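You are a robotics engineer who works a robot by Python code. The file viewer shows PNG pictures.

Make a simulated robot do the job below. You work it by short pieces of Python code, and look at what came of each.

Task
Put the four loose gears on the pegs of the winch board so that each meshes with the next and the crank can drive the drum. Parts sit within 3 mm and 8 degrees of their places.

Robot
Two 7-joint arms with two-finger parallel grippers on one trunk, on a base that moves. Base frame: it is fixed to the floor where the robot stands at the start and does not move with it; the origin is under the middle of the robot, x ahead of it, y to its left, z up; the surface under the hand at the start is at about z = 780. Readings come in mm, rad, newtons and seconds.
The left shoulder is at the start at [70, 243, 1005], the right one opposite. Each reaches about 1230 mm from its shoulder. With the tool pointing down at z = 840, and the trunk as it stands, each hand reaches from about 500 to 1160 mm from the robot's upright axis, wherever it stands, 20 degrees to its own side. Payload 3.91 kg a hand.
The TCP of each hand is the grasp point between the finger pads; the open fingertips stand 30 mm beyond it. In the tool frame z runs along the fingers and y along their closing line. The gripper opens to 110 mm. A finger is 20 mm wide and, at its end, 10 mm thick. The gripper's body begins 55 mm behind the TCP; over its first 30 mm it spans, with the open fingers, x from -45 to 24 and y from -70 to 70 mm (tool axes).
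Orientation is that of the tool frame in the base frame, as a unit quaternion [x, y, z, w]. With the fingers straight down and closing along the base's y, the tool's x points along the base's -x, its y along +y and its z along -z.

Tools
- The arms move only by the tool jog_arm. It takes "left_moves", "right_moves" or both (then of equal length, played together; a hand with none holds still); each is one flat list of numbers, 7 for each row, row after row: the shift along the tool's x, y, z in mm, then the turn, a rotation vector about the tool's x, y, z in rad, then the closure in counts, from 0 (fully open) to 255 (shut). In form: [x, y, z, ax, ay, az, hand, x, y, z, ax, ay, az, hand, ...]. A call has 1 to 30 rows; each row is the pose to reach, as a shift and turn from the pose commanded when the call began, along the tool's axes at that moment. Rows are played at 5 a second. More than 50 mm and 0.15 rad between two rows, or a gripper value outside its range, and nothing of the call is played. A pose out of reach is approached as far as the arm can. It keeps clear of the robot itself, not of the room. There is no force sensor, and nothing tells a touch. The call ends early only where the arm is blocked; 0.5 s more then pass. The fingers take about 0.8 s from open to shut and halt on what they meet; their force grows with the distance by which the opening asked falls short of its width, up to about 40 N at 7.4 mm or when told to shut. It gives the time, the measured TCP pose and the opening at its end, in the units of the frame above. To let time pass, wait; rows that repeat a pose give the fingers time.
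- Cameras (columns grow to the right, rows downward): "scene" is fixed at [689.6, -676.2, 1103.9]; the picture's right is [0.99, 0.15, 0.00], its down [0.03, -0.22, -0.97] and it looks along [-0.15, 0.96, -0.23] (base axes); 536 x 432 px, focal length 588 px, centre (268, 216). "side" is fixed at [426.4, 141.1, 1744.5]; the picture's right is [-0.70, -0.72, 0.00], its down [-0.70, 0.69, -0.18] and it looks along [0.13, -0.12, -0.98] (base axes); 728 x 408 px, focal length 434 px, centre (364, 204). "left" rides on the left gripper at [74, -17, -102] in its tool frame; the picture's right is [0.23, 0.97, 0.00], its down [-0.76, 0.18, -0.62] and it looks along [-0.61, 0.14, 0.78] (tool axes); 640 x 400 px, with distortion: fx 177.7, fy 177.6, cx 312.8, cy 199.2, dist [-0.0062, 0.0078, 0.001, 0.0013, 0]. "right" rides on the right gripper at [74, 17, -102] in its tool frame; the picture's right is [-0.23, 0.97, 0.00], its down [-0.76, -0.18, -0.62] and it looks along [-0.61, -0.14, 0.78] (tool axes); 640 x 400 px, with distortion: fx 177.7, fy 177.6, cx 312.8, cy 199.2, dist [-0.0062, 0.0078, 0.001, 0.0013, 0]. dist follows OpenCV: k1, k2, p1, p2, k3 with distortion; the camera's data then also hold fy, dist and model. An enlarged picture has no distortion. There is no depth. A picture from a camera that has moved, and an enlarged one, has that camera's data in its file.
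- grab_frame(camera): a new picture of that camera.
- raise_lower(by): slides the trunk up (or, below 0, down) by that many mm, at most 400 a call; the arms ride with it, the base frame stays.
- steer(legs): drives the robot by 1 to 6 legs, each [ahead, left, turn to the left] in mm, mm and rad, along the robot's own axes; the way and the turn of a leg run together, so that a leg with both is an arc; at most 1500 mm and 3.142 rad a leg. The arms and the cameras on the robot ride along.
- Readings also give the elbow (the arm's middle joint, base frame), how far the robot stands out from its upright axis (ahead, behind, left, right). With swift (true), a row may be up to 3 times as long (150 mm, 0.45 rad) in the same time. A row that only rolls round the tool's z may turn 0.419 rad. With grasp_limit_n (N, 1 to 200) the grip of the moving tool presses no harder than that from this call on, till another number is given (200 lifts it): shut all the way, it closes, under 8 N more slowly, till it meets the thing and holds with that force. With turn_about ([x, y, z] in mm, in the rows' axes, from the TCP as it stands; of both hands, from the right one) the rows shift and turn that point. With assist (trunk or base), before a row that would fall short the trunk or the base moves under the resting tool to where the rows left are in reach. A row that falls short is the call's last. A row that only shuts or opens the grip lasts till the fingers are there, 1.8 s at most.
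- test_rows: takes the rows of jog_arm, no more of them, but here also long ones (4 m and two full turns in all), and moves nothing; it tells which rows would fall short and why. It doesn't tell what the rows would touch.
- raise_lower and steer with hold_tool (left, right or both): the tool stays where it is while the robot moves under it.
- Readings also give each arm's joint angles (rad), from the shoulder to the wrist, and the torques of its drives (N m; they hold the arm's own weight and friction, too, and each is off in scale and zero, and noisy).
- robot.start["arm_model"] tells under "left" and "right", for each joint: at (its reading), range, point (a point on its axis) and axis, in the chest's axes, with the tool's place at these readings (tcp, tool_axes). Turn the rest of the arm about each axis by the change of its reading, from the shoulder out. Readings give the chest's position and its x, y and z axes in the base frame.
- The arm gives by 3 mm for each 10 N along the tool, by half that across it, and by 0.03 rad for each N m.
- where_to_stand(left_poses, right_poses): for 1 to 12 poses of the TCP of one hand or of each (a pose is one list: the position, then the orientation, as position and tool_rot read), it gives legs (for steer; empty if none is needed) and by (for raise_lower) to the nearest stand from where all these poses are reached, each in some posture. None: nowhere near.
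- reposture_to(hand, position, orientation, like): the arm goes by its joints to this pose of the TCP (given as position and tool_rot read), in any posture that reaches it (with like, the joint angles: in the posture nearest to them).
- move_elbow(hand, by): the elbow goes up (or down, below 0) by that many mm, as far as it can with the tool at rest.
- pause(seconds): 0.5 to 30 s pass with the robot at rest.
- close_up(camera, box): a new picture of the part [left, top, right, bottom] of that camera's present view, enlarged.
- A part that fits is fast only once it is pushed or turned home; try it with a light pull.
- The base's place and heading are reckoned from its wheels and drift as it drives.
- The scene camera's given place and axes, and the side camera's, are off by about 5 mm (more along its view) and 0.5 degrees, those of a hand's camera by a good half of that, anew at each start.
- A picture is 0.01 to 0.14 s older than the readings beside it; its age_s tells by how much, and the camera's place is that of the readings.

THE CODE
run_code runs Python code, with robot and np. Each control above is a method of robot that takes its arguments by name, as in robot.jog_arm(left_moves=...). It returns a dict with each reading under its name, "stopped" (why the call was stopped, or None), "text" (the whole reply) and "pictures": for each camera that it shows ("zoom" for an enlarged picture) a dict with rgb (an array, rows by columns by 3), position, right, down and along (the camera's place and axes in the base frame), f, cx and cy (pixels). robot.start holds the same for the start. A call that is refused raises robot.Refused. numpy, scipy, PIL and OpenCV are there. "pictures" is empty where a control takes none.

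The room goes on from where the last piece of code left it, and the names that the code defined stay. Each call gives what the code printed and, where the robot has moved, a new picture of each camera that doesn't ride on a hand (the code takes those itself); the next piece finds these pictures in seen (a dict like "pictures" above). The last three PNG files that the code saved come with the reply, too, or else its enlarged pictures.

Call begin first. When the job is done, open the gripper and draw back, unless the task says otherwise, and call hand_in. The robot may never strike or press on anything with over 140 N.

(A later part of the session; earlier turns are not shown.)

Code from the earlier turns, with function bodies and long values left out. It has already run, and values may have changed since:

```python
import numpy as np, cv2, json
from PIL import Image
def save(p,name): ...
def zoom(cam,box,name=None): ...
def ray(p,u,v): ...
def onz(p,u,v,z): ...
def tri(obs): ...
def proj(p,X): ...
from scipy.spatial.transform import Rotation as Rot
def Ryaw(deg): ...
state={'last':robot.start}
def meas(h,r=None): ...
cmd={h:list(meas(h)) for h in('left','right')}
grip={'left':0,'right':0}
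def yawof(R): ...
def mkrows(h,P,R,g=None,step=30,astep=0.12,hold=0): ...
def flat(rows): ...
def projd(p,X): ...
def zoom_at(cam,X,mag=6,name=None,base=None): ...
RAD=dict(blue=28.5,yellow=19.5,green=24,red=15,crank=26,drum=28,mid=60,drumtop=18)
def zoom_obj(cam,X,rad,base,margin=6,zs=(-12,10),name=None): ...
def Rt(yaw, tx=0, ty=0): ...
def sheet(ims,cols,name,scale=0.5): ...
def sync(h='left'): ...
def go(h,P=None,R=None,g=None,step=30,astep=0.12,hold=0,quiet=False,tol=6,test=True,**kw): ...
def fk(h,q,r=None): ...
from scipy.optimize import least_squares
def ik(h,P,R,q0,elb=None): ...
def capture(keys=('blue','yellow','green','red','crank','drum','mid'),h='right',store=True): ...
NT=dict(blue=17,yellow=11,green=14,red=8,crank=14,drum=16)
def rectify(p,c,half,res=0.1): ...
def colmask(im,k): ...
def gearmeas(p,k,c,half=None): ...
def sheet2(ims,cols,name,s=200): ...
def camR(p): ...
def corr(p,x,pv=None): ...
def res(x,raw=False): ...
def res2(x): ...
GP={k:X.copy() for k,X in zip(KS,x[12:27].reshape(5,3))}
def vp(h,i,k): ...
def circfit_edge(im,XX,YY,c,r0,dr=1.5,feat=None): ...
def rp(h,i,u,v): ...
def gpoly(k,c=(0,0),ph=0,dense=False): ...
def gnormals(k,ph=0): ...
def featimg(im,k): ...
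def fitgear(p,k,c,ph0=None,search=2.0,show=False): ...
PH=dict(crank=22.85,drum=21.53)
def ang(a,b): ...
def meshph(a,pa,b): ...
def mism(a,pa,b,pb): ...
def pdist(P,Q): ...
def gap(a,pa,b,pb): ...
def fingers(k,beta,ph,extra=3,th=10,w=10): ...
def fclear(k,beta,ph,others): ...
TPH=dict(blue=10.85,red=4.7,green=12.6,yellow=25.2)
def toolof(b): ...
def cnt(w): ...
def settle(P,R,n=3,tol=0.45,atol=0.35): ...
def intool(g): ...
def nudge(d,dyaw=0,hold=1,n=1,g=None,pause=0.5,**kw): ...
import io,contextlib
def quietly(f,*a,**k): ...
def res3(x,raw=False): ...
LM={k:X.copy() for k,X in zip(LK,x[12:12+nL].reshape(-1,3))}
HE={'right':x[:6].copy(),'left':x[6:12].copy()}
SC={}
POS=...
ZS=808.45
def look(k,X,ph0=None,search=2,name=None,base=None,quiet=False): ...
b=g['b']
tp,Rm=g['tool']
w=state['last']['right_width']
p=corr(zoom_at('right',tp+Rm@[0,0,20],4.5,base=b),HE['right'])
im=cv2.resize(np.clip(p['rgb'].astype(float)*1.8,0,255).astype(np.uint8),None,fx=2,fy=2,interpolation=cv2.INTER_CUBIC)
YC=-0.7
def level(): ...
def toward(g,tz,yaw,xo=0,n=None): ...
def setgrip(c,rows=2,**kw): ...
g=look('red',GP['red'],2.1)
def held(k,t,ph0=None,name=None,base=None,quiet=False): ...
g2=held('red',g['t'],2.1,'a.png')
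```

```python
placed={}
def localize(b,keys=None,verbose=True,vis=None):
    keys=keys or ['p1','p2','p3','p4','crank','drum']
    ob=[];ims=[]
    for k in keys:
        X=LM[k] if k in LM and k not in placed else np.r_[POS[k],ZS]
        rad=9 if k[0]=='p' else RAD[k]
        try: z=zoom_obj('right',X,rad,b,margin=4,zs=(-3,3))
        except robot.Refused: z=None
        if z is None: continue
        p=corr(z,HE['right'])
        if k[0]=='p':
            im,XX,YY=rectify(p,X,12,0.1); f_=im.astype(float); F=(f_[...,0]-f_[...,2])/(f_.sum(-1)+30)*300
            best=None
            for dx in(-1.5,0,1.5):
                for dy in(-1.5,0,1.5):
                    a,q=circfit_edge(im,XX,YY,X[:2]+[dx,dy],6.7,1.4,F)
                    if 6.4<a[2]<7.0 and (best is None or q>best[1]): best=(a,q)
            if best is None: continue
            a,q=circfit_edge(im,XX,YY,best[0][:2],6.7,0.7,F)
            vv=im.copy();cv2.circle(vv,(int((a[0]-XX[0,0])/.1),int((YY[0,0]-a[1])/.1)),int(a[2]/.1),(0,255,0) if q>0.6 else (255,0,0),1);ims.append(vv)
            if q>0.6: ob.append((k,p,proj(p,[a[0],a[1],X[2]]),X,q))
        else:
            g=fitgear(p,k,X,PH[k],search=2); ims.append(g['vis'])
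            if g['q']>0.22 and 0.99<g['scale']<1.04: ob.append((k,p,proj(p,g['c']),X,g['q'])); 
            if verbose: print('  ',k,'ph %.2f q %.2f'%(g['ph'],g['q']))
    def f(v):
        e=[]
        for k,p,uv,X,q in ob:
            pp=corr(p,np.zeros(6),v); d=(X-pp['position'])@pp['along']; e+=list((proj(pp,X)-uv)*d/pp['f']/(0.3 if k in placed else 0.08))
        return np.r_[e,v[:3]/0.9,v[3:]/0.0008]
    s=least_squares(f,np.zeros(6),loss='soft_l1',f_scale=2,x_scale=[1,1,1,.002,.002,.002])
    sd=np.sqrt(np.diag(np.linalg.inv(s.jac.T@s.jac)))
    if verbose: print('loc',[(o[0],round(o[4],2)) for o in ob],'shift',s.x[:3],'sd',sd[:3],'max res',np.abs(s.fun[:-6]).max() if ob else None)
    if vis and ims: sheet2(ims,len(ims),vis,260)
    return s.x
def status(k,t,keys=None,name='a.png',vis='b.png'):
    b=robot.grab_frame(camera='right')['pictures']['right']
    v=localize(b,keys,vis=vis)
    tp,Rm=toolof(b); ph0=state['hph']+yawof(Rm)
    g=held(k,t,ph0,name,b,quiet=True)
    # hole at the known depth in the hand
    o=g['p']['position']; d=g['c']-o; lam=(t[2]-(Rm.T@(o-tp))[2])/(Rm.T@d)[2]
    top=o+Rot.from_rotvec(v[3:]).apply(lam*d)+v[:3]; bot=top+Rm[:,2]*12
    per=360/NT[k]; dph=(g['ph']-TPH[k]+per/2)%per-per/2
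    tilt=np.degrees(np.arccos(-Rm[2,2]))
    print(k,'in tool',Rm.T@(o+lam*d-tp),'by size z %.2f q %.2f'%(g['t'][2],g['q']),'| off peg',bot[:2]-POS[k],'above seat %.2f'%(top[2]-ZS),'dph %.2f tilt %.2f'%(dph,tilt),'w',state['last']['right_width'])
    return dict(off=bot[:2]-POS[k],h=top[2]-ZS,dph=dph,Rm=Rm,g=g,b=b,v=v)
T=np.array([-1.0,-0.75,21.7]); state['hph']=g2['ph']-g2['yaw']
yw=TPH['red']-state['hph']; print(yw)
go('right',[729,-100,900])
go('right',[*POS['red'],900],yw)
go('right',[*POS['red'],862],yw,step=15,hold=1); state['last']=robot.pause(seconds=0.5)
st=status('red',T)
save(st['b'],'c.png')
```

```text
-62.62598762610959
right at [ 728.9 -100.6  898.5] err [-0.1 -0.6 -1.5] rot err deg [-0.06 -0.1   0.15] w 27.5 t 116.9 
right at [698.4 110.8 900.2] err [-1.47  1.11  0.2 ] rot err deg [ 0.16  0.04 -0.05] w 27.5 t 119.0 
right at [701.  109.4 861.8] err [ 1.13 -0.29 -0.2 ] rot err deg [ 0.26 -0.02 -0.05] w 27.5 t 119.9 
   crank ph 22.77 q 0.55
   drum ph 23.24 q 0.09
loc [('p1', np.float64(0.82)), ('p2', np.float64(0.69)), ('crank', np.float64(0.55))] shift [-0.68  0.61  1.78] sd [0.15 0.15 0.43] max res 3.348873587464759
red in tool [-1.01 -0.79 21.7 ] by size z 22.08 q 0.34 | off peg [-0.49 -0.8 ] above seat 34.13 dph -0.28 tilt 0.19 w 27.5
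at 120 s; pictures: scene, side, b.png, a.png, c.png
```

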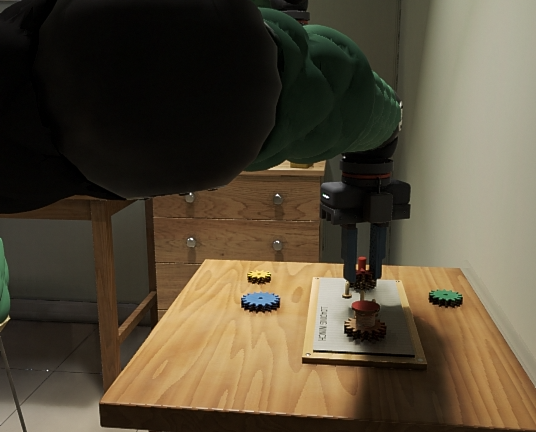

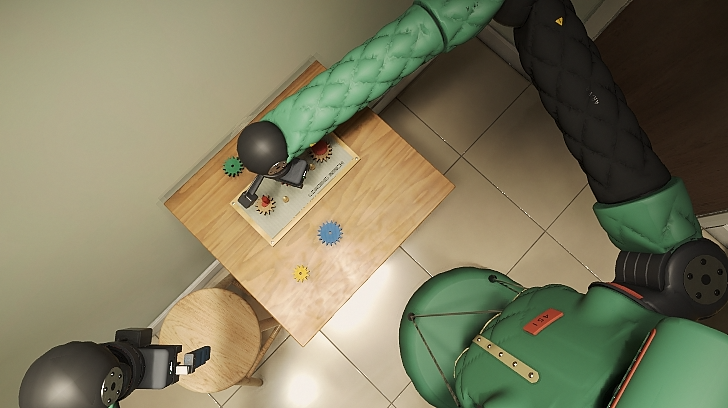

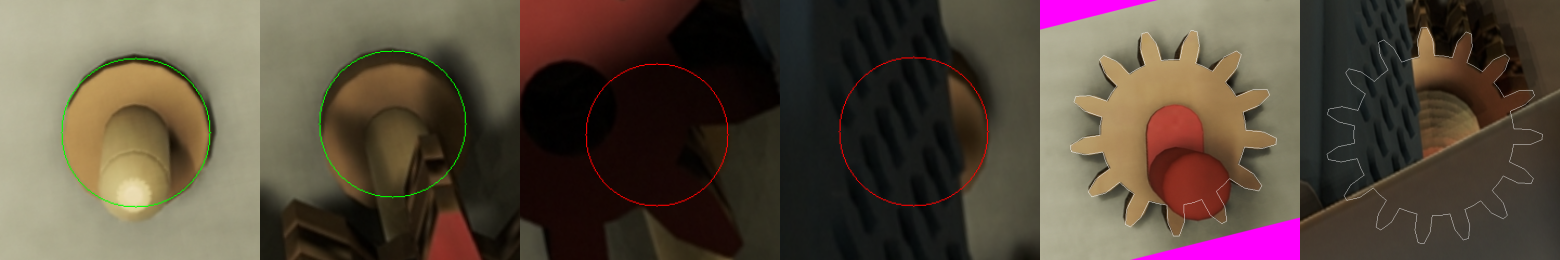

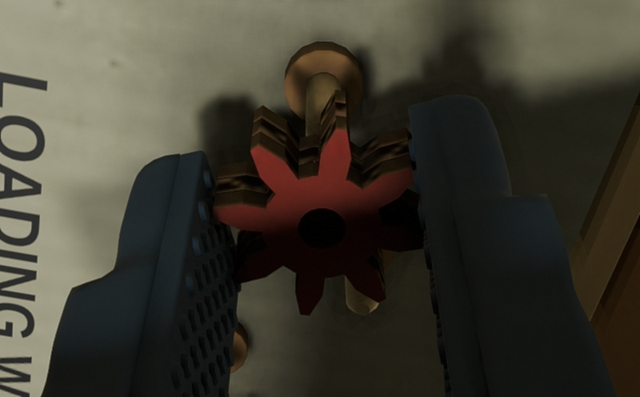

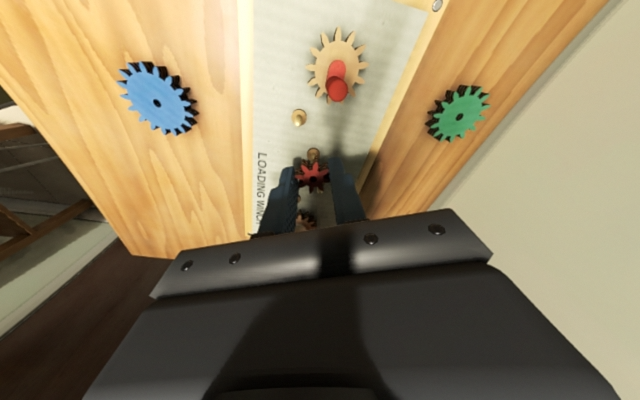

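```python
PH.update(blue=13.77,yellow=14.37,green=10.58,red=2.1)
import inspect
def localize(b,keys=None,verbose=True,vis=None):
    ob=[];ims=[]
    for k in keys:
        X=LM[k] if k not in placed else placed[k]
        rad=9 if k[0]=='p' else RAD[k]
        try: z=zoom_obj('right',X,rad,b,margin=4,zs=(-3,3))
        except robot.Refused: z=None
        if z is None: continue
        p=corr(z,HE['right'])
        if k[0]=='p':
            im,XX,YY=rectify(p,X,12,0.1); f_=im.astype(float); F=(f_[...,0]-f_[...,2])
            best=None
            for dx in(-1.5,0,1.5):
                for dy in(-1.5,0,1.5):
                    a,q=circfit_edge(im,XX,YY,X[:2]+[dx,dy],6.7,1.4,F)
                    if 6.4<a[2]<7.0 and (best is None or q>best[1]): best=(a,q)
            if best is None: continue
            a,q=circfit_edge(im,XX,YY,best[0][:2],6.7,1.0,F)
            vv=im.copy();cv2.circle(vv,(int((a[0]-XX[0,0])/.1),int((YY[0,0]-a[1])/.1)),int(a[2]/.1),(0,255,0) if q>0.6 else (255,0,0),1);ims.append(vv)
            if q>0.6: ob.append((k,p,proj(p,[a[0],a[1],X[2]]),X,q))
        else:
            g=fitgear(p,k,X,PH[k],search=2); ims.append(g['vis'])
            if g['q']>0.22 and 0.98<g['scale']<1.04: ob.append((k,p,proj(p,g['c']),X,g['q'])); state['ph_'+k]=g['ph']
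            if verbose: print('  ',k,'ph %.2f q %.2f'%(g['ph'],g['q']),end=';')
    def f(v):
        e=[]
        for k,p,uv,X,q in ob:
            pp=corr(p,np.zeros(6),v); d=(X-pp['position'])@pp['along']; e+=list((proj(pp,X)-uv)*d/pp['f']/(0.3 if k in placed else 0.1))
        return np.r_[e,v[:3]/0.9,v[3:]/0.0008]
    s=least_squares(f,np.zeros(6),loss='soft_l1',f_scale=2,x_scale=[1,1,1,.002,.002,.002])
    sd=np.sqrt(np.diag(np.linalg.inv(s.jac.T@s.jac)))
    if verbose: print('\nloc',[o[0] for o in ob],'shift',s.x[:3],'sd',sd[:3],'res',np.abs(s.fun[:-6]).reshape(-1,2).max(1) if ob else None)
    if vis and ims: sheet2(ims,len(ims),vis,260)
    return s.x
def correct(st,h,lat=True,step=5):
    cmd['right'][1]=st['Rm']
    Rn=Ryaw(yawof(st['Rm'])-(st['dph'] if lat else 0))
    tb=T+[0,0,12]
    d=np.r_[-st['off'] if lat else [0,0],h-st['h']]+st['Rm']@tb-Rn@tb
    go('right',cmd['right'][0]+d,Rn,step=step,hold=1,quiet=True,test=False); state['last']=robot.pause(seconds=0.5)
    print('moved',d,'torques',state['last']['right_joint torques'])
KEYS=['p1','crank','blue','green']
st=status('red',T,KEYS)
correct(st,23)
st=status('red',T,KEYS)
_=zoom_at('scene',[700,110,822],6,'c.png')
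```

```text
crank ph 22.77 q 0.55;   blue ph 13.70 q 0.69;   green ph 10.48 q 0.71;
loc ['p1', 'crank', 'blue', 'green'] shift [-0.5   0.47 -0.71] sd [0.15 0.14 0.1 ] res [0.66 0.52 0.44 0.75]
red in tool [-1.04 -0.8  21.7 ] by size z 21.82 q 0.34 | off peg [-0.36 -0.94] above seat 31.62 dph -0.35 tilt 0.19 w 27.5
moved [ 0.38  1.05 -8.62] torques [35.85, -3.27, 21.44, -2.64, 0.31, -0.44, 0.48]
   crank ph 22.98 q 0.54;   blue ph 13.91 q 0.69;   green ph 10.69 q 0.71;
loc ['p1', 'crank', 'blue', 'green'] shift [ 0.33 -1.47 -1.1 ] sd [0.14 0.13 0.1 ] res [0.51 0.96 0.59 0.69]
red in tool [-1.03 -0.78 21.7 ] by size z 21.85 q 0.34 | off peg [-0.21  0.65] above seat 22.50 dph 0.49 tilt 0.13 w 27.5
at 122 s; pictures: scene, side, b.png, a.png, c.png
```

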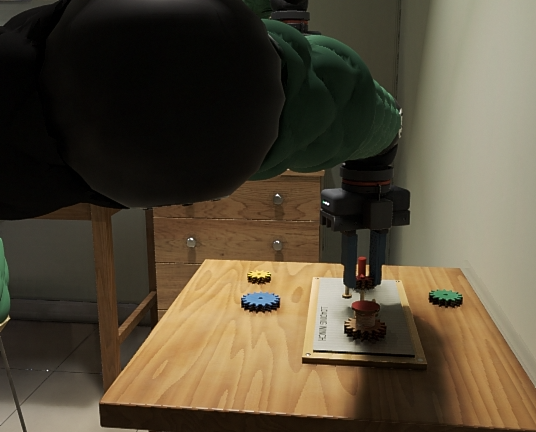

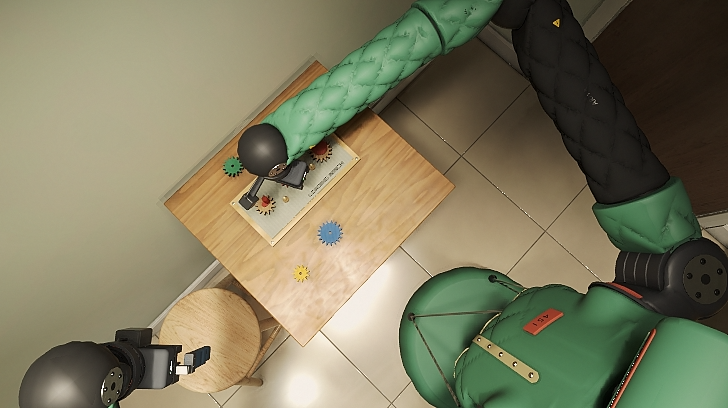

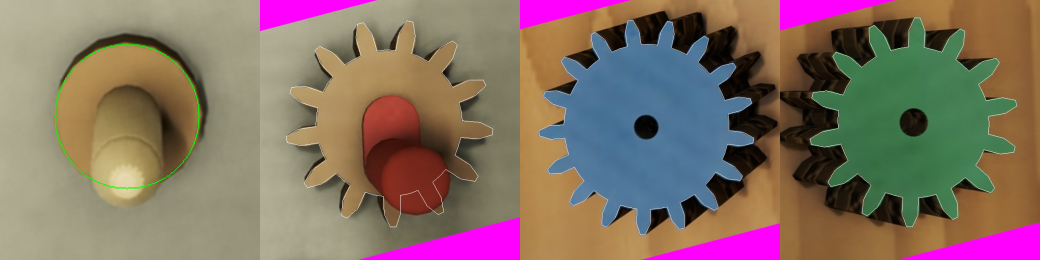

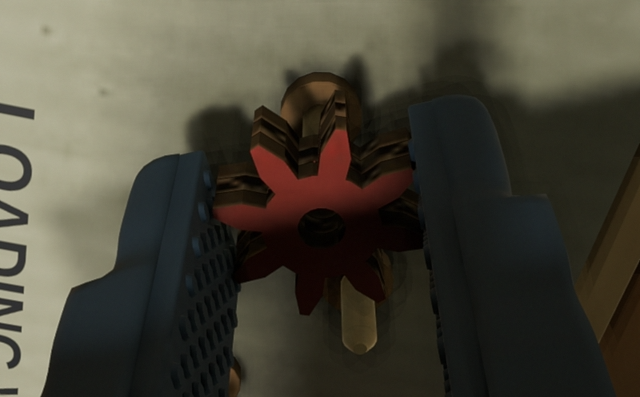

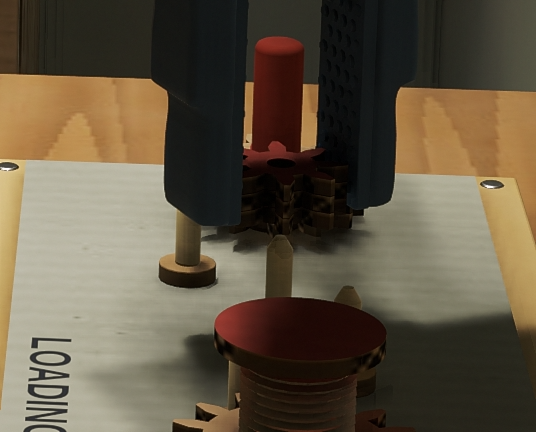

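```python
def descend(k,st,hs,KEYS,gain=0.6):
    for h in hs:
        s2=dict(st); s2['off']=st['off']*gain; s2['dph']=st['dph']*gain
        correct(s2,h,step=2.5)
        with contextlib.redirect_stdout(io.StringIO()) as o: st=status(k,T,KEYS)
        print(o.getvalue().strip().split('\n')[-1])
        tt=st['Rm'].T@(st['g']['c']-st['g']['tool'][0])
        if st['h']>h+1.3 or np.linalg.norm(tt[:2]-T[:2])>0.8 or np.linalg.norm(st['off'])>1.3:
            print('HALT: lag or slip',st['h']-h,tt-T); break
    return st
st=descend('red',st,[19.5,15,10],KEYS)
_=zoom_at('scene',[700,110,815],6,'c.png')
```

```text
moved [ 0.11 -0.32 -3.  ] torques [35.99, -3.15, 21.78, -2.29, 0.26, -0.39, 0.44]
red in tool [-1.06 -0.77 21.7 ] by size z 21.50 q 0.34 | off peg [0.04 0.04] above seat 19.30 dph 0.43 tilt 0.13 w 27.5
moved [-0.09  0.01 -4.3 ] torques [35.41, -3.83, 21.74, -2.11, 0.49, -0.62, 0.43]
red in tool [-1.  -0.8 21.7] by size z 21.61 q 0.28 | off peg [-0.27 -0.08] above seat 15.60 dph -0.42 tilt 0.66 w 27.5
moved [ 0.47 -0.19 -5.59] torques [34.86, -5.43, 21.69, -2.01, 0.39, -1.44, 0.47]
red in tool [-1.06 -0.77 21.7 ] by size z 21.55 q 0.34 | off peg [ 0.2  -0.73] above seat 9.93 dph 0.45 tilt 0.22 w 27.5
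at 126 s; pictures: scene, side, b.png, a.png, c.png
```

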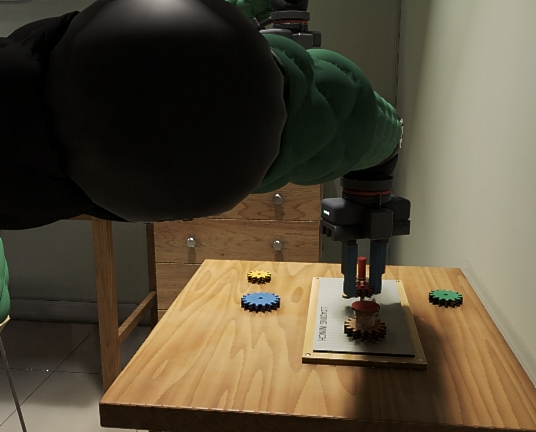

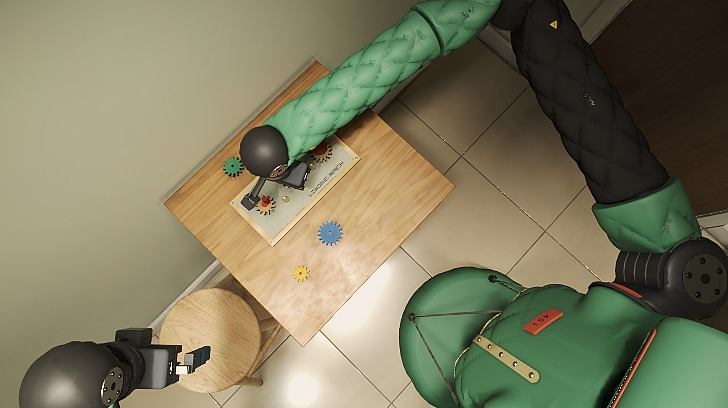

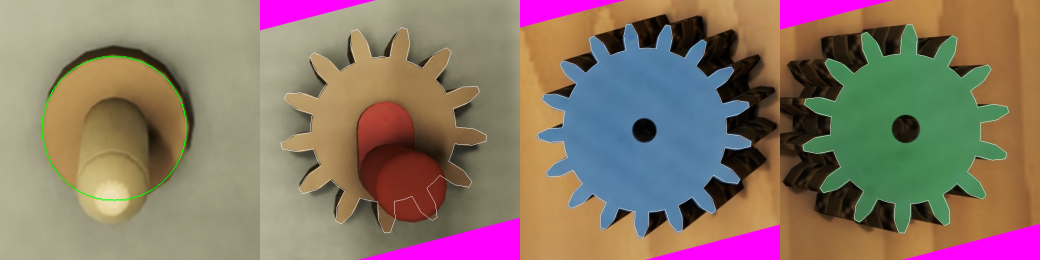

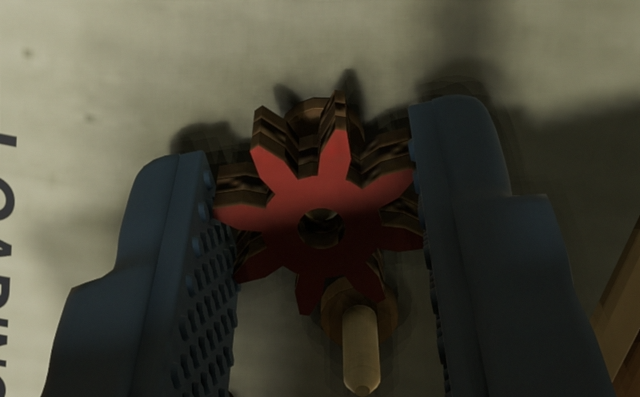

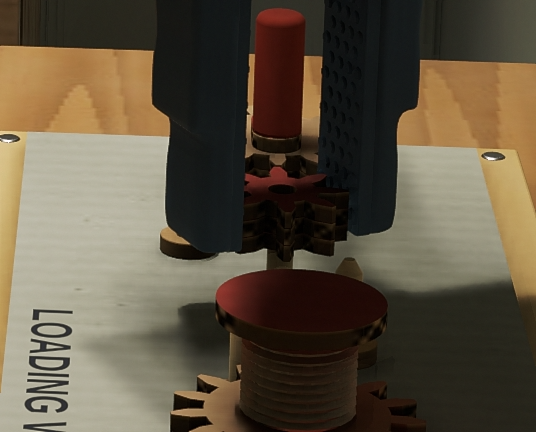

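```python
st=descend('red',st,[5,1.5,0.0],KEYS)
_=zoom_at('scene',[700,110,810],6,'c.png')
```

```text
moved [-0.24  0.41 -4.93] torques [34.67, -7.26, 22.32, -1.65, 0.54, -2.17, 0.5]
red in tool [-0.97 -0.76 21.7 ] by size z 22.08 q 0.32 | off peg [ 0.29 -0.61] above seat 5.17 dph -0.21 tilt 0.25 w 27.5
moved [-0.14  0.23 -3.67] torques [34.74, -7.67, 22.34, -1.99, 0.52, -2.47, 0.45]
red in tool [-1.06 -0.81 21.7 ] by size z 21.65 q 0.34 | off peg [ 0.26 -0.67] above seat 1.61 dph -0.04 tilt 0.24 w 27.5
moved [-0.25  0.51 -1.61] torques [33.97, -7.74, 22.29, -2.05, 0.32, -2.55, 0.45]
red in tool [-1.06 -0.81 21.7 ] by size z 21.45 q 0.34 | off peg [ 0.31 -0.67] above seat 0.25 dph 0.01 tilt 0.18 w 27.5
at 130 s; pictures: scene, side, b.png, a.png, c.png
```

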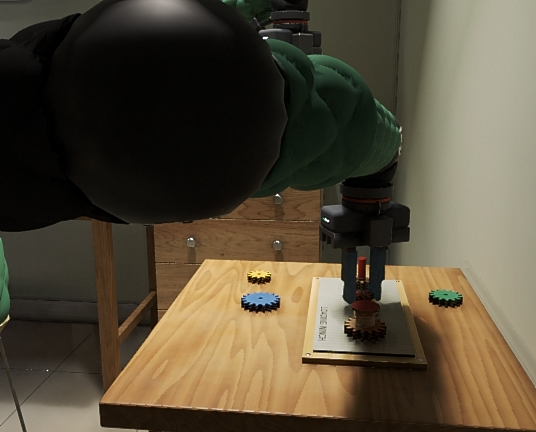

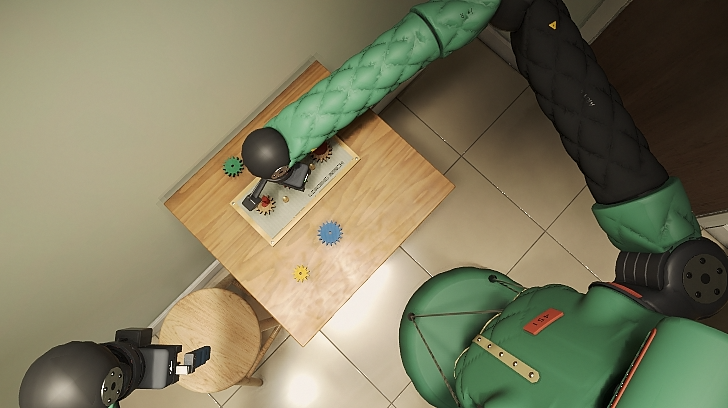

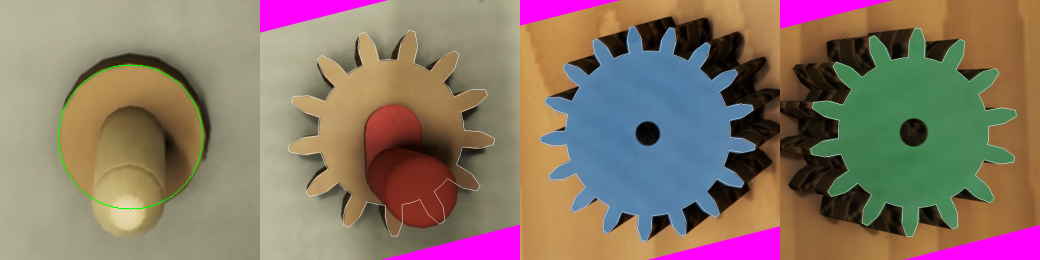

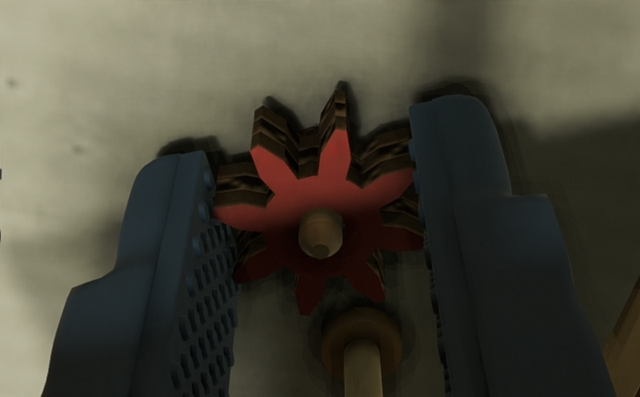

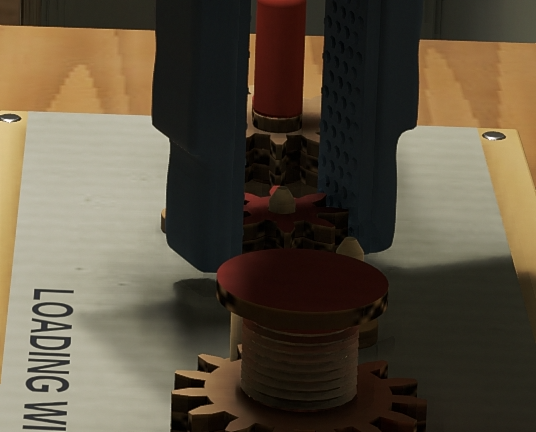

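```python
for i in range(4):
    tq=state['last']['right_joint torques']
    if tq[5]>-0.9: break
    nudge([0.2,-0.7,0]); print(state['last']['right_joint torques'])
    with contextlib.redirect_stdout(io.StringIO()) as o: st=status('red',T,KEYS)
    print(o.getvalue().strip().split('\n')[-1])
im,XX,YY=rectify(st['g']['p'],st['g']['c'],18,0.05)
im=np.clip(255*(im/255.)**0.5,0,255).astype(np.uint8)
Q=gpoly('red',(0,0),st['g']['ph'])*st['g']['scale']
cv2.polylines(im,[np.c_[Q[:,0]/.05+360,360-Q[:,1]/.05].round().astype(np.int32)],True,(255,255,255),1);cv2.circle(im,(360,360),65,(0,255,0),1)
Image.fromarray(im).save('c.png')
```

```text
[34.39, -7.19, 22.76, -1.76, 0.39, -2.49, 0.44]
red in tool [-1.06 -0.81 21.7 ] by size z 21.40 q 0.34 | off peg [ 0.3  -0.66] above seat 0.05 dph 0.00 tilt 0.18 w 27.5
[34.81, -5.6, 22.33, -1.82, 0.26, -1.71, 0.48]
red in tool [-1.05 -0.78 21.7 ] by size z 21.57 q 0.34 | off peg [ 0.33 -0.67] above seat -0.21 dph 0.10 tilt 0.26 w 27.5
[34.85, -5.44, 22.23, -1.96, 0.39, -1.59, 0.49]
red in tool [-1.07 -0.79 21.7 ] by size z 21.53 q 0.34 | off peg [ 0.31 -0.69] above seat -0.37 dph 0.02 tilt 0.27 w 27.5
[36.0, -2.44, 21.6, -2.55, 0.19, -0.05, 0.43]
red in tool [-1.07 -0.79 21.7 ] by size z 21.64 q 0.34 | off peg [ 0.42 -1.25] above seat -0.83 dph 0.03 tilt 0.40 w 27.5
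at 134 s; pictures: scene, side, b.png, a.png, c.png
```

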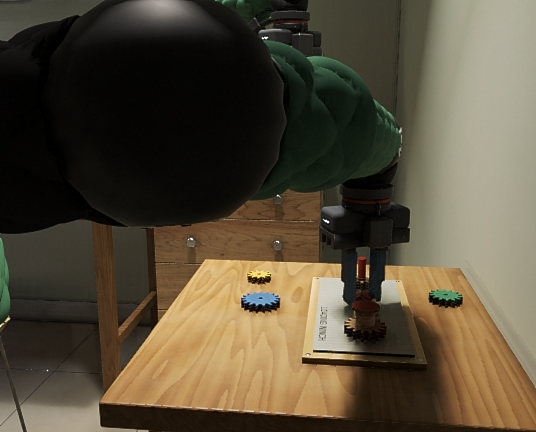

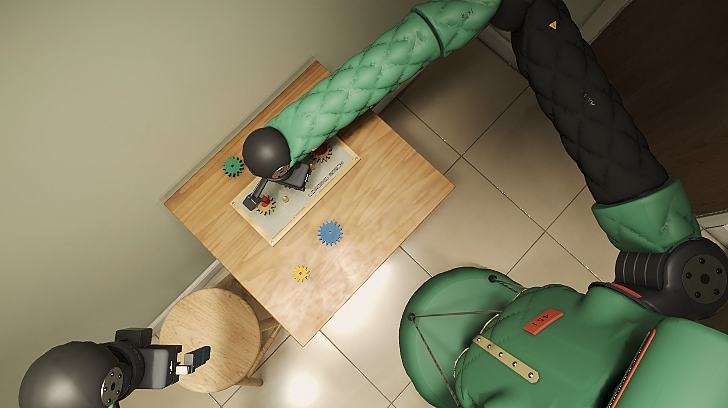

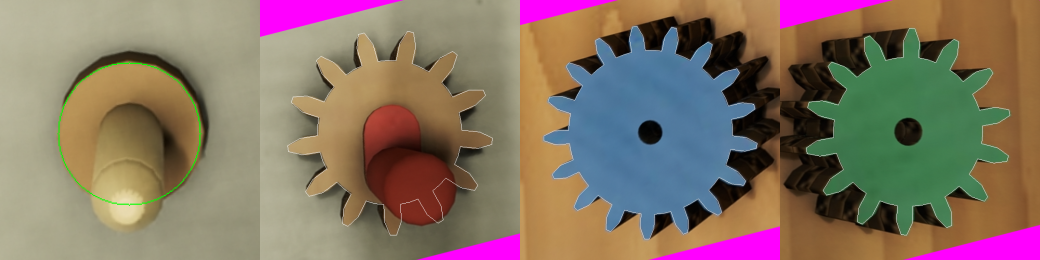

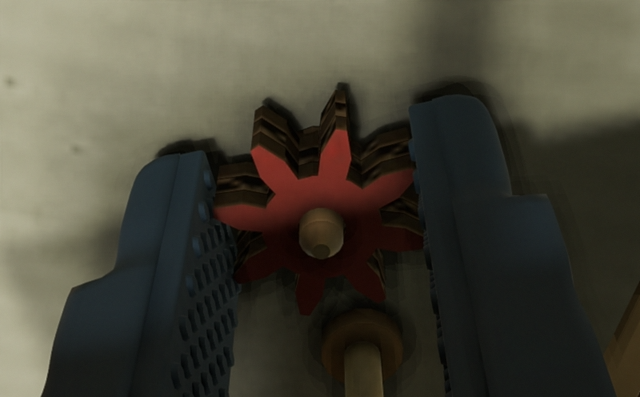

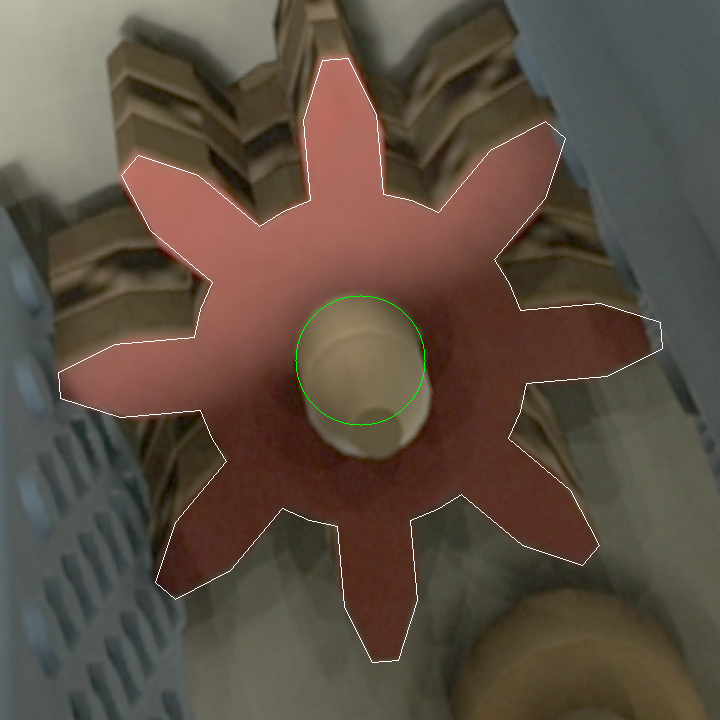

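```python
nudge([0,0.2,-1.0]); print(state['last']['right_joint torques'])
with contextlib.redirect_stdout(io.StringIO()) as o: st=status('red',T,KEYS)
print(o.getvalue().strip().split('\n')[-1])
setgrip(cnt(36),3)
nudge([0,0,40],n=5)
def check(k,keys,name='a.png'):
    b=robot.grab_frame(camera='right')['pictures']['right']
    v=quietly(localize,b,keys)
    X=np.r_[POS[k],ZS]; p=corr(zoom_obj('right',X,RAD[k],b,margin=5,zs=(-12,8),name=name),HE['right'],v)
    g=fitgear(p,k,X,None,1); per=360/NT[k]
    print(k,'off',g['c'][:2]-POS[k],'ph %.2f (target %.2f) scale %.4f q %.2f'%(g['ph']%per,TPH.get(k,PH.get(k))%per,g['scale'],g['q']))
    return g
nudge([0,-40,15],n=3)
g=check('red',KEYS)
_=zoom_at('scene',[700,110,810],6,'c.png')
```

```text
[35.96, -4.04, 21.99, -1.92, 0.41, -0.46, 0.45]
red in tool [-1.07 -0.79 21.7 ] by size z 21.62 q 0.34 | off peg [ 0.25 -0.78] above seat -1.29 dph -0.05 tilt 0.23 w 27.5
width 35.6 None [701.2, 110.9, 828.7]
red off [0.06 0.15] ph 4.81 (target 4.70) scale 1.0069 q 0.71
at 140 s; pictures: scene, side, b.png, a.png, c.png
```

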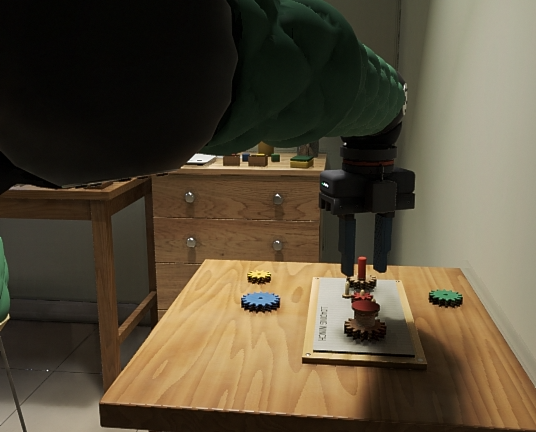

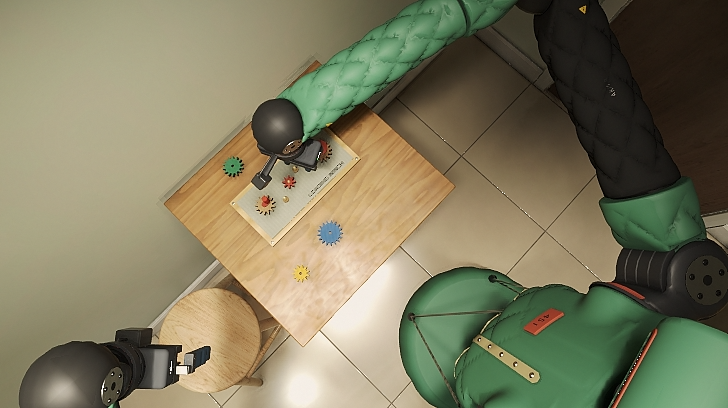

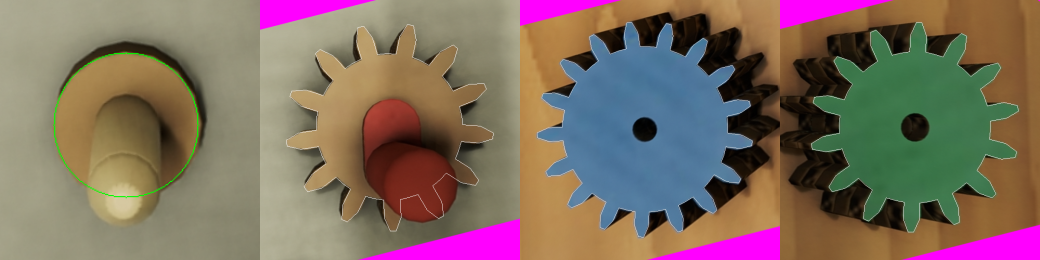

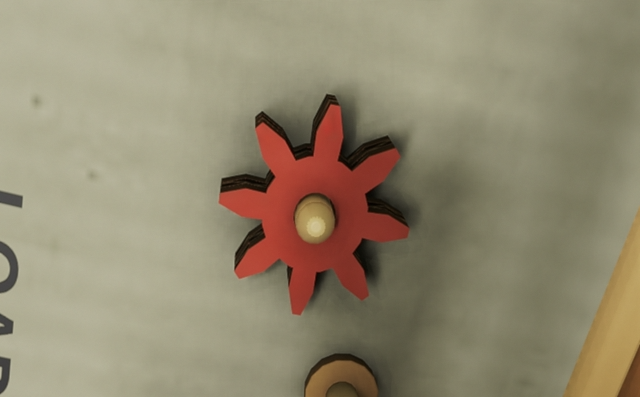

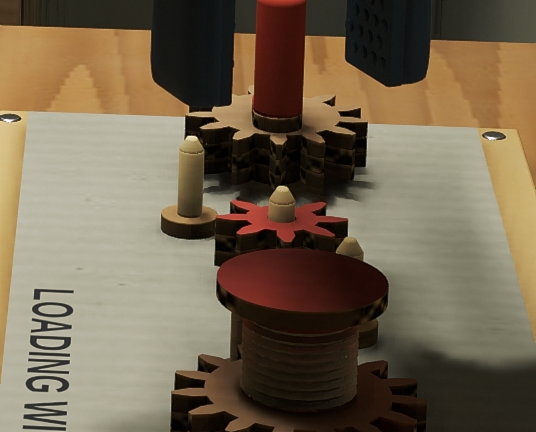

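```python
placed['red']=g['c'].copy(); PH['red']=4.75
def look2(k,keys,name=None,vis=None):
    b=robot.grab_frame(camera='right')['pictures']['right']
    v=localize(b,keys,vis=vis)
    p=corr(zoom_obj('right',GP[k],RAD[k],b,margin=5,zs=(-12,3),name=name),HE['right'],v)
    g=fitgear(p,k,GP[k],PH[k],1); tp,Rm=toolof(b); tp=tp+v[:3]
    g.update(p=p,tool=(tp,Rm),b=b,t=Rm.T@(g['c']-tp),yaw=yawof(Rm))
    print(k,'c',g['c'],'ph %.2f scale %.4f q %.2f'%(g['ph'],g['scale'],g['q']),'in tool',g['t'],'yaw %.2f'%g['yaw'])
    return g
go('right',[690,80,900])
go('right',[535.8,227.7,900],-92,g=cnt(58))
go('right',[535.8,227.7,850],-92,step=20,hold=1); state['last']=robot.pause(seconds=0.5)
g=look2('yellow',['yellow','blue','crank','green','red'],'a.png','b.png')
save(g['b'],'c.png')
```

```text
right at [689.5  82.1 900.5] err [-0.5  2.1  0.5] rot err deg [0.28 0.23 0.12] w 35.6 t 140.9 
right at [536.  230.  898.5] err [ 0.2  2.3 -1.5] rot err deg [ 0.16 -0.33  0.06] w 57.6 t 142.9 
right at [534.6 227.6 849. ] err [-1.2 -0.1 -1. ] rot err deg [ 0.08 -0.24  0.22] w 57.6 t 143.8 
   yellow ph 14.57 q 0.09;   blue ph 13.10 q 0.09;   crank ph 22.85 q 0.46;   red ph 4.85 q 0.55;
loc ['crank', 'red'] shift [-0.45 -0.43 -0.14] sd [0.5  0.43 0.5 ] res [0.06 0.06]
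yellow c [535.58 227.75 791.09] ph 14.59 scale 1.0017 q 0.09 in tool [-0.61  1.11 59.  ] yaw -91.71
at 144 s; pictures: scene, side, b.png, a.png, c.png
```

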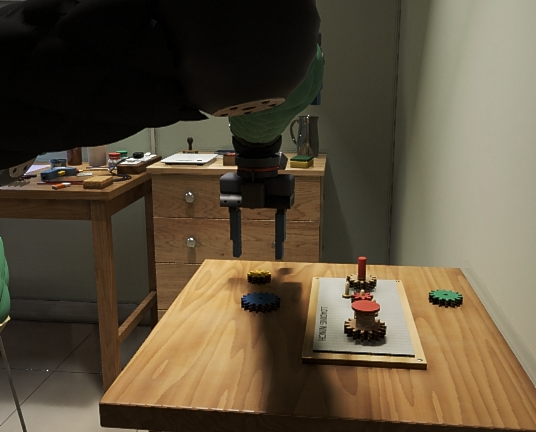

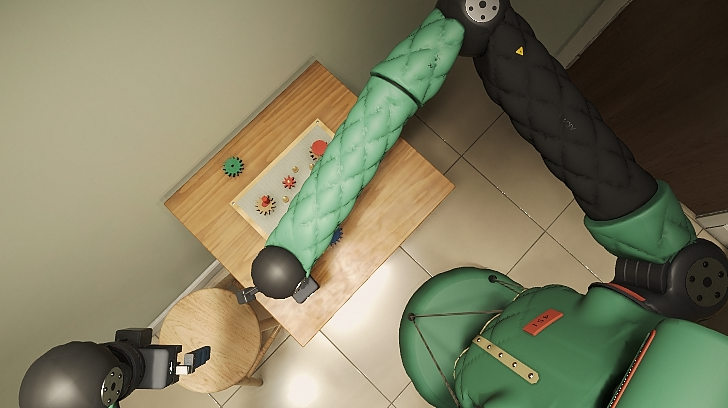

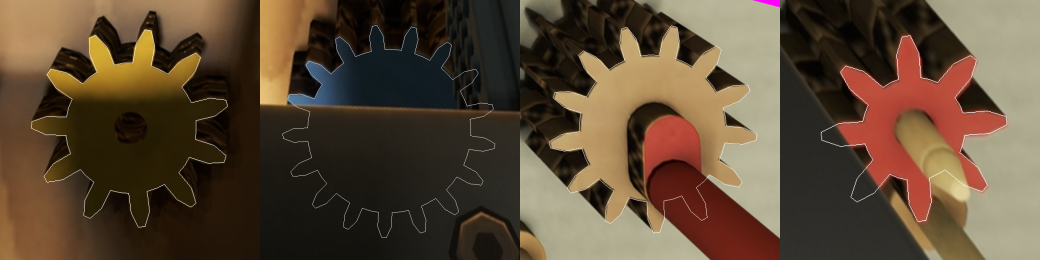

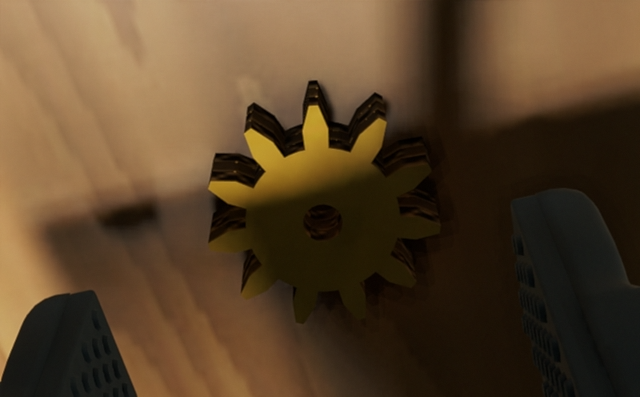

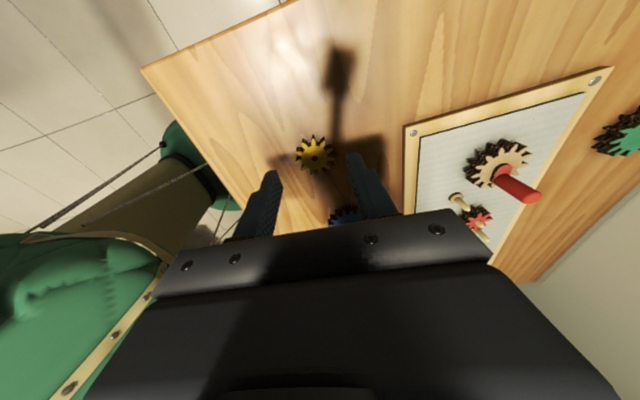

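```python
im,_,_=rectify(g['p'],g['c'],24,0.1)
print([im[y-3:y+3,x_-3:x_+3].mean((0,1)) for y,x_ in((140,240),(300,240),(240,330),(450,400),(60,320),(460,240))])
def colmask(im,k):
    im=cv2.GaussianBlur(im.astype(np.float32),(0,0),1.0)
    hsv=cv2.cvtColor(im,cv2.COLOR_RGB2HSV); Hh,S,V=hsv[...,0],hsv[...,1],hsv[...,2]
    if k=='blue': m=(Hh>185)&(Hh<235)&(S>0.28)&(V>18)
    if k=='green': m=(Hh>95)&(Hh<170)&(S>0.3)&(V>14)
    if k=='yellow': m=(Hh>42)&(Hh<66)&(S>0.6)&(V>22)
    if k in('red','drumtop'): m=((Hh<13)|(Hh>345))&(S>0.45)&(V>20)
    if m.sum()>100:
        loc=cv2.blur((V*m).astype(np.float32),(21,21))/np.maximum(cv2.blur(m.astype(np.float32),(21,21)),1e-3)
        m&=V>0.65*loc
    return m
Image.fromarray(np.hstack([im,np.repeat(colmask(im,'yellow')[...,None]*255,3,2).astype(np.uint8)])).save('c.png')
g=look2('yellow',['yellow','crank','red'],None,'b.png')
```

```text
[array([150.22, 111.22,  31.5 ]), array([32.72, 24.22,  3.14]), array([36.28, 26.56,  4.  ]), array([31.56, 19.31,  5.94]), array([113.67,  90.  ,  68.19]), array([33.47, 21.03,  7.75])]
   yellow ph 14.35 q 0.31;   crank ph 22.86 q 0.48;   red ph 4.86 q 0.55;
loc ['yellow', 'crank', 'red'] shift [-0.15 -0.61 -0.45] sd [0.18 0.16 0.18] res [0.25 0.19 0.27]
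yellow c [535.85 227.73 791.09] ph 14.46 scale 0.9846 q 0.26 in tool [-0.45  1.07 58.69] yaw -91.71
at 144 s; pictures: c.png, b.png
```

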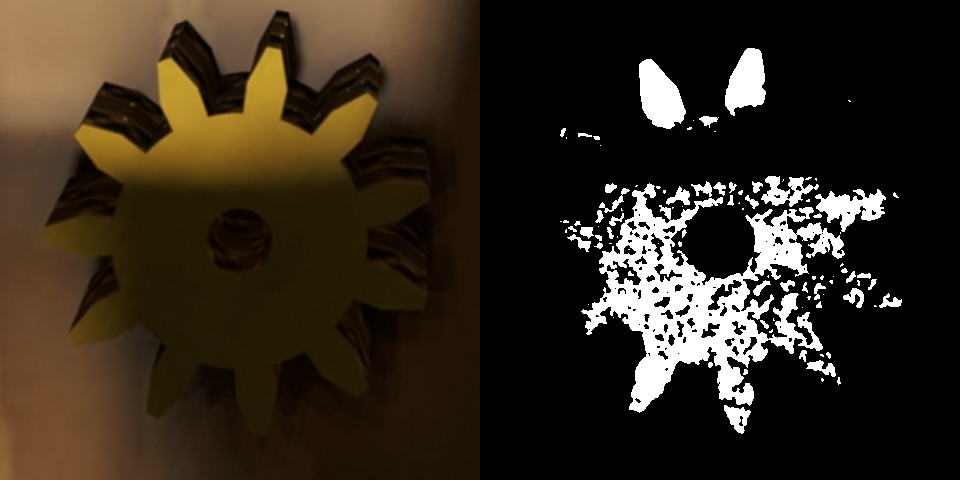

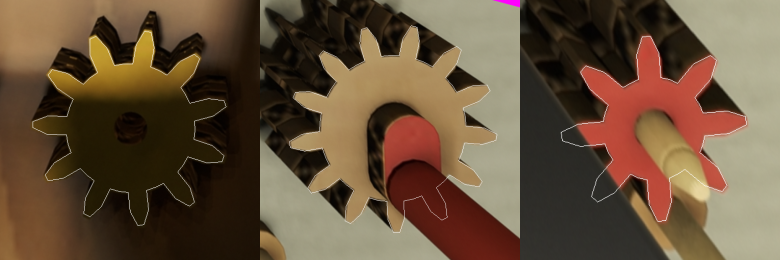

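```python
def colmask(im,k):
    im=cv2.GaussianBlur(im.astype(np.float32),(0,0),1.2)
    hsv=cv2.cvtColor(im,cv2.COLOR_RGB2HSV); Hh,S,V=hsv[...,0],hsv[...,1],hsv[...,2]
    if k=='blue': m=(Hh>185)&(Hh<235)&(S>0.28)&(V>18)
    if k=='green': m=(Hh>95)&(Hh<170)&(S>0.3)&(V>14)
    if k=='yellow': m=(Hh>37.5)&(Hh<66)&(S>0.62)&(V>18)
    if k in('red','drumtop'): m=((Hh<13)|(Hh>345))&(S>0.45)&(V>20)
    if m.sum()>100:
        loc=cv2.blur((V*m).astype(np.float32),(21,21))/np.maximum(cv2.blur(m.astype(np.float32),(21,21)),1e-3)
        m&=V>0.65*loc
    return m
KY=['yellow','crank','red']
toward(g,32,-92)
g=look2('yellow',KY)
toward(g,21,-92)
g=look2('yellow',KY,'a.png','b.png')
_=zoom_at('scene',[536,228,800],6,'c.png')
```

```text
moved [  1.92  -0.33 -26.69] read [536.3 227.3 823.7]
   yellow ph 14.37 q 0.53;   crank ph 22.80 q 0.47;   red ph 4.74 q 0.55;
loc ['yellow', 'crank', 'red'] shift [-0.04  0.03 -0.42] sd [0.16 0.14 0.17] res [0.39 0.23 0.36]
yellow c [535.83 227.71 791.09] ph 14.35 scale 0.9950 q 0.44 in tool [ 0.03 -0.83 32.12] yaw -92.27
moved [ -0.1    0.12 -11.12] read [536.8 227.1 813.3]
   yellow ph 14.41 q 0.48;   crank ph 22.85 q 0.46;   red ph 4.75 q 0.53;
loc ['yellow', 'crank', 'red'] shift [-0.15  0.35 -0.46] sd [0.16 0.15 0.17] res [0.83 0.6  0.4 ]
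yellow c [535.82 227.64 791.09] ph 14.34 scale 0.9931 q 0.41 in tool [-0.17 -0.73 21.58] yaw -91.70
at 147 s; pictures: scene, side, b.png, a.png, c.png
```

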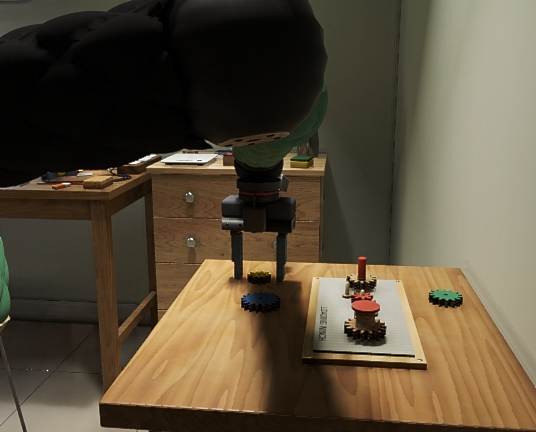

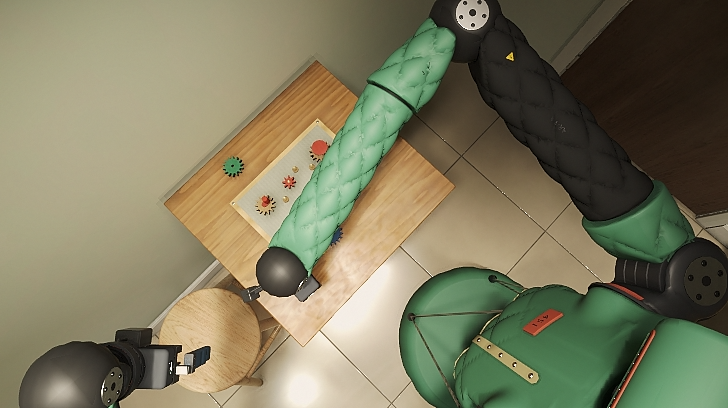

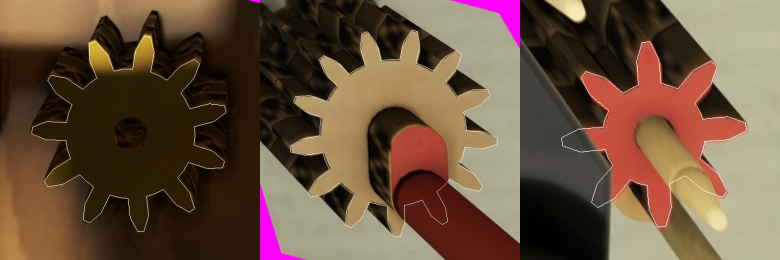

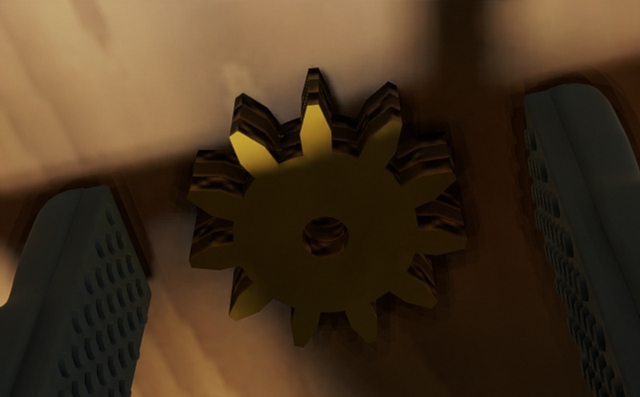

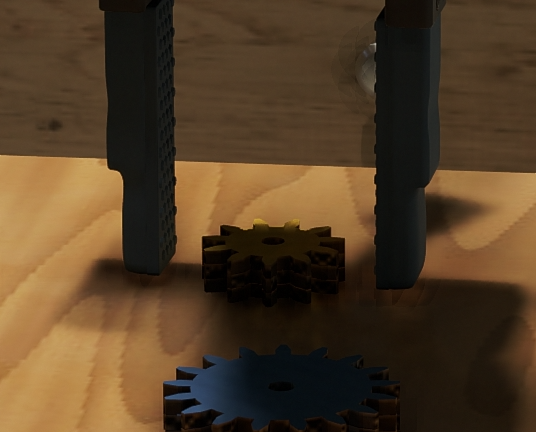

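```python
gpre=g
setgrip(cnt(44))
setgrip(255,4,grasp_limit_n=15)
g=look2('yellow',['crank','red'])
nudge([0,0,25],n=3)
def inhand(k,tz,t0,ph0,name=None):
    g=held(k,t0,ph0,name,quiet=True); tp,Rm=g['tool']; o=g['p']['position']; d=g['c']-o
    lam=(tz-(Rm.T@(o-tp))[2])/(Rm.T@d)[2]; t=Rm.T@(o+lam*d-tp)
    state['hph']=g['ph']-g['yaw']
    print(k,'in hand',t,'rel ph %.2f'%state['hph'],'scale %.4f q %.2f'%(g['scale'],g['q']),'w',state['last']['right_width'])
    return t
T=inhand('yellow',gpre['t'][2],gpre['t'],14.4,'a.png')
def yawfor(k,near):
    per=360/NT[k]; y=TPH[k]-state['hph']; return near+(y-near+per/2)%per-per/2
yw=yawfor('yellow',-82); print(yw)
```

```text
width 43.9 None [537.2, 226.9, 812.8]
width 37.8 None [536.8, 227.2, 813.2]
   crank ph 22.69 q 0.45;   red ph 4.51 q 0.55;
loc ['crank', 'red'] shift [-0.78 -0.06 -1.28] sd [0.56 0.48 0.44] res [0.19 0.33]
yellow c [536.06 227.69 791.09] ph 14.51 scale 0.9907 q 0.19 in tool [-0.16 -0.26 21.03] yaw -91.72
yellow in hand [-0.73 -0.31 21.58] rel ph 106.00 scale 0.9938 q 0.57 w 37.8
-80.79944153414937
at 152 s; pictures: scene, side, a.png
```

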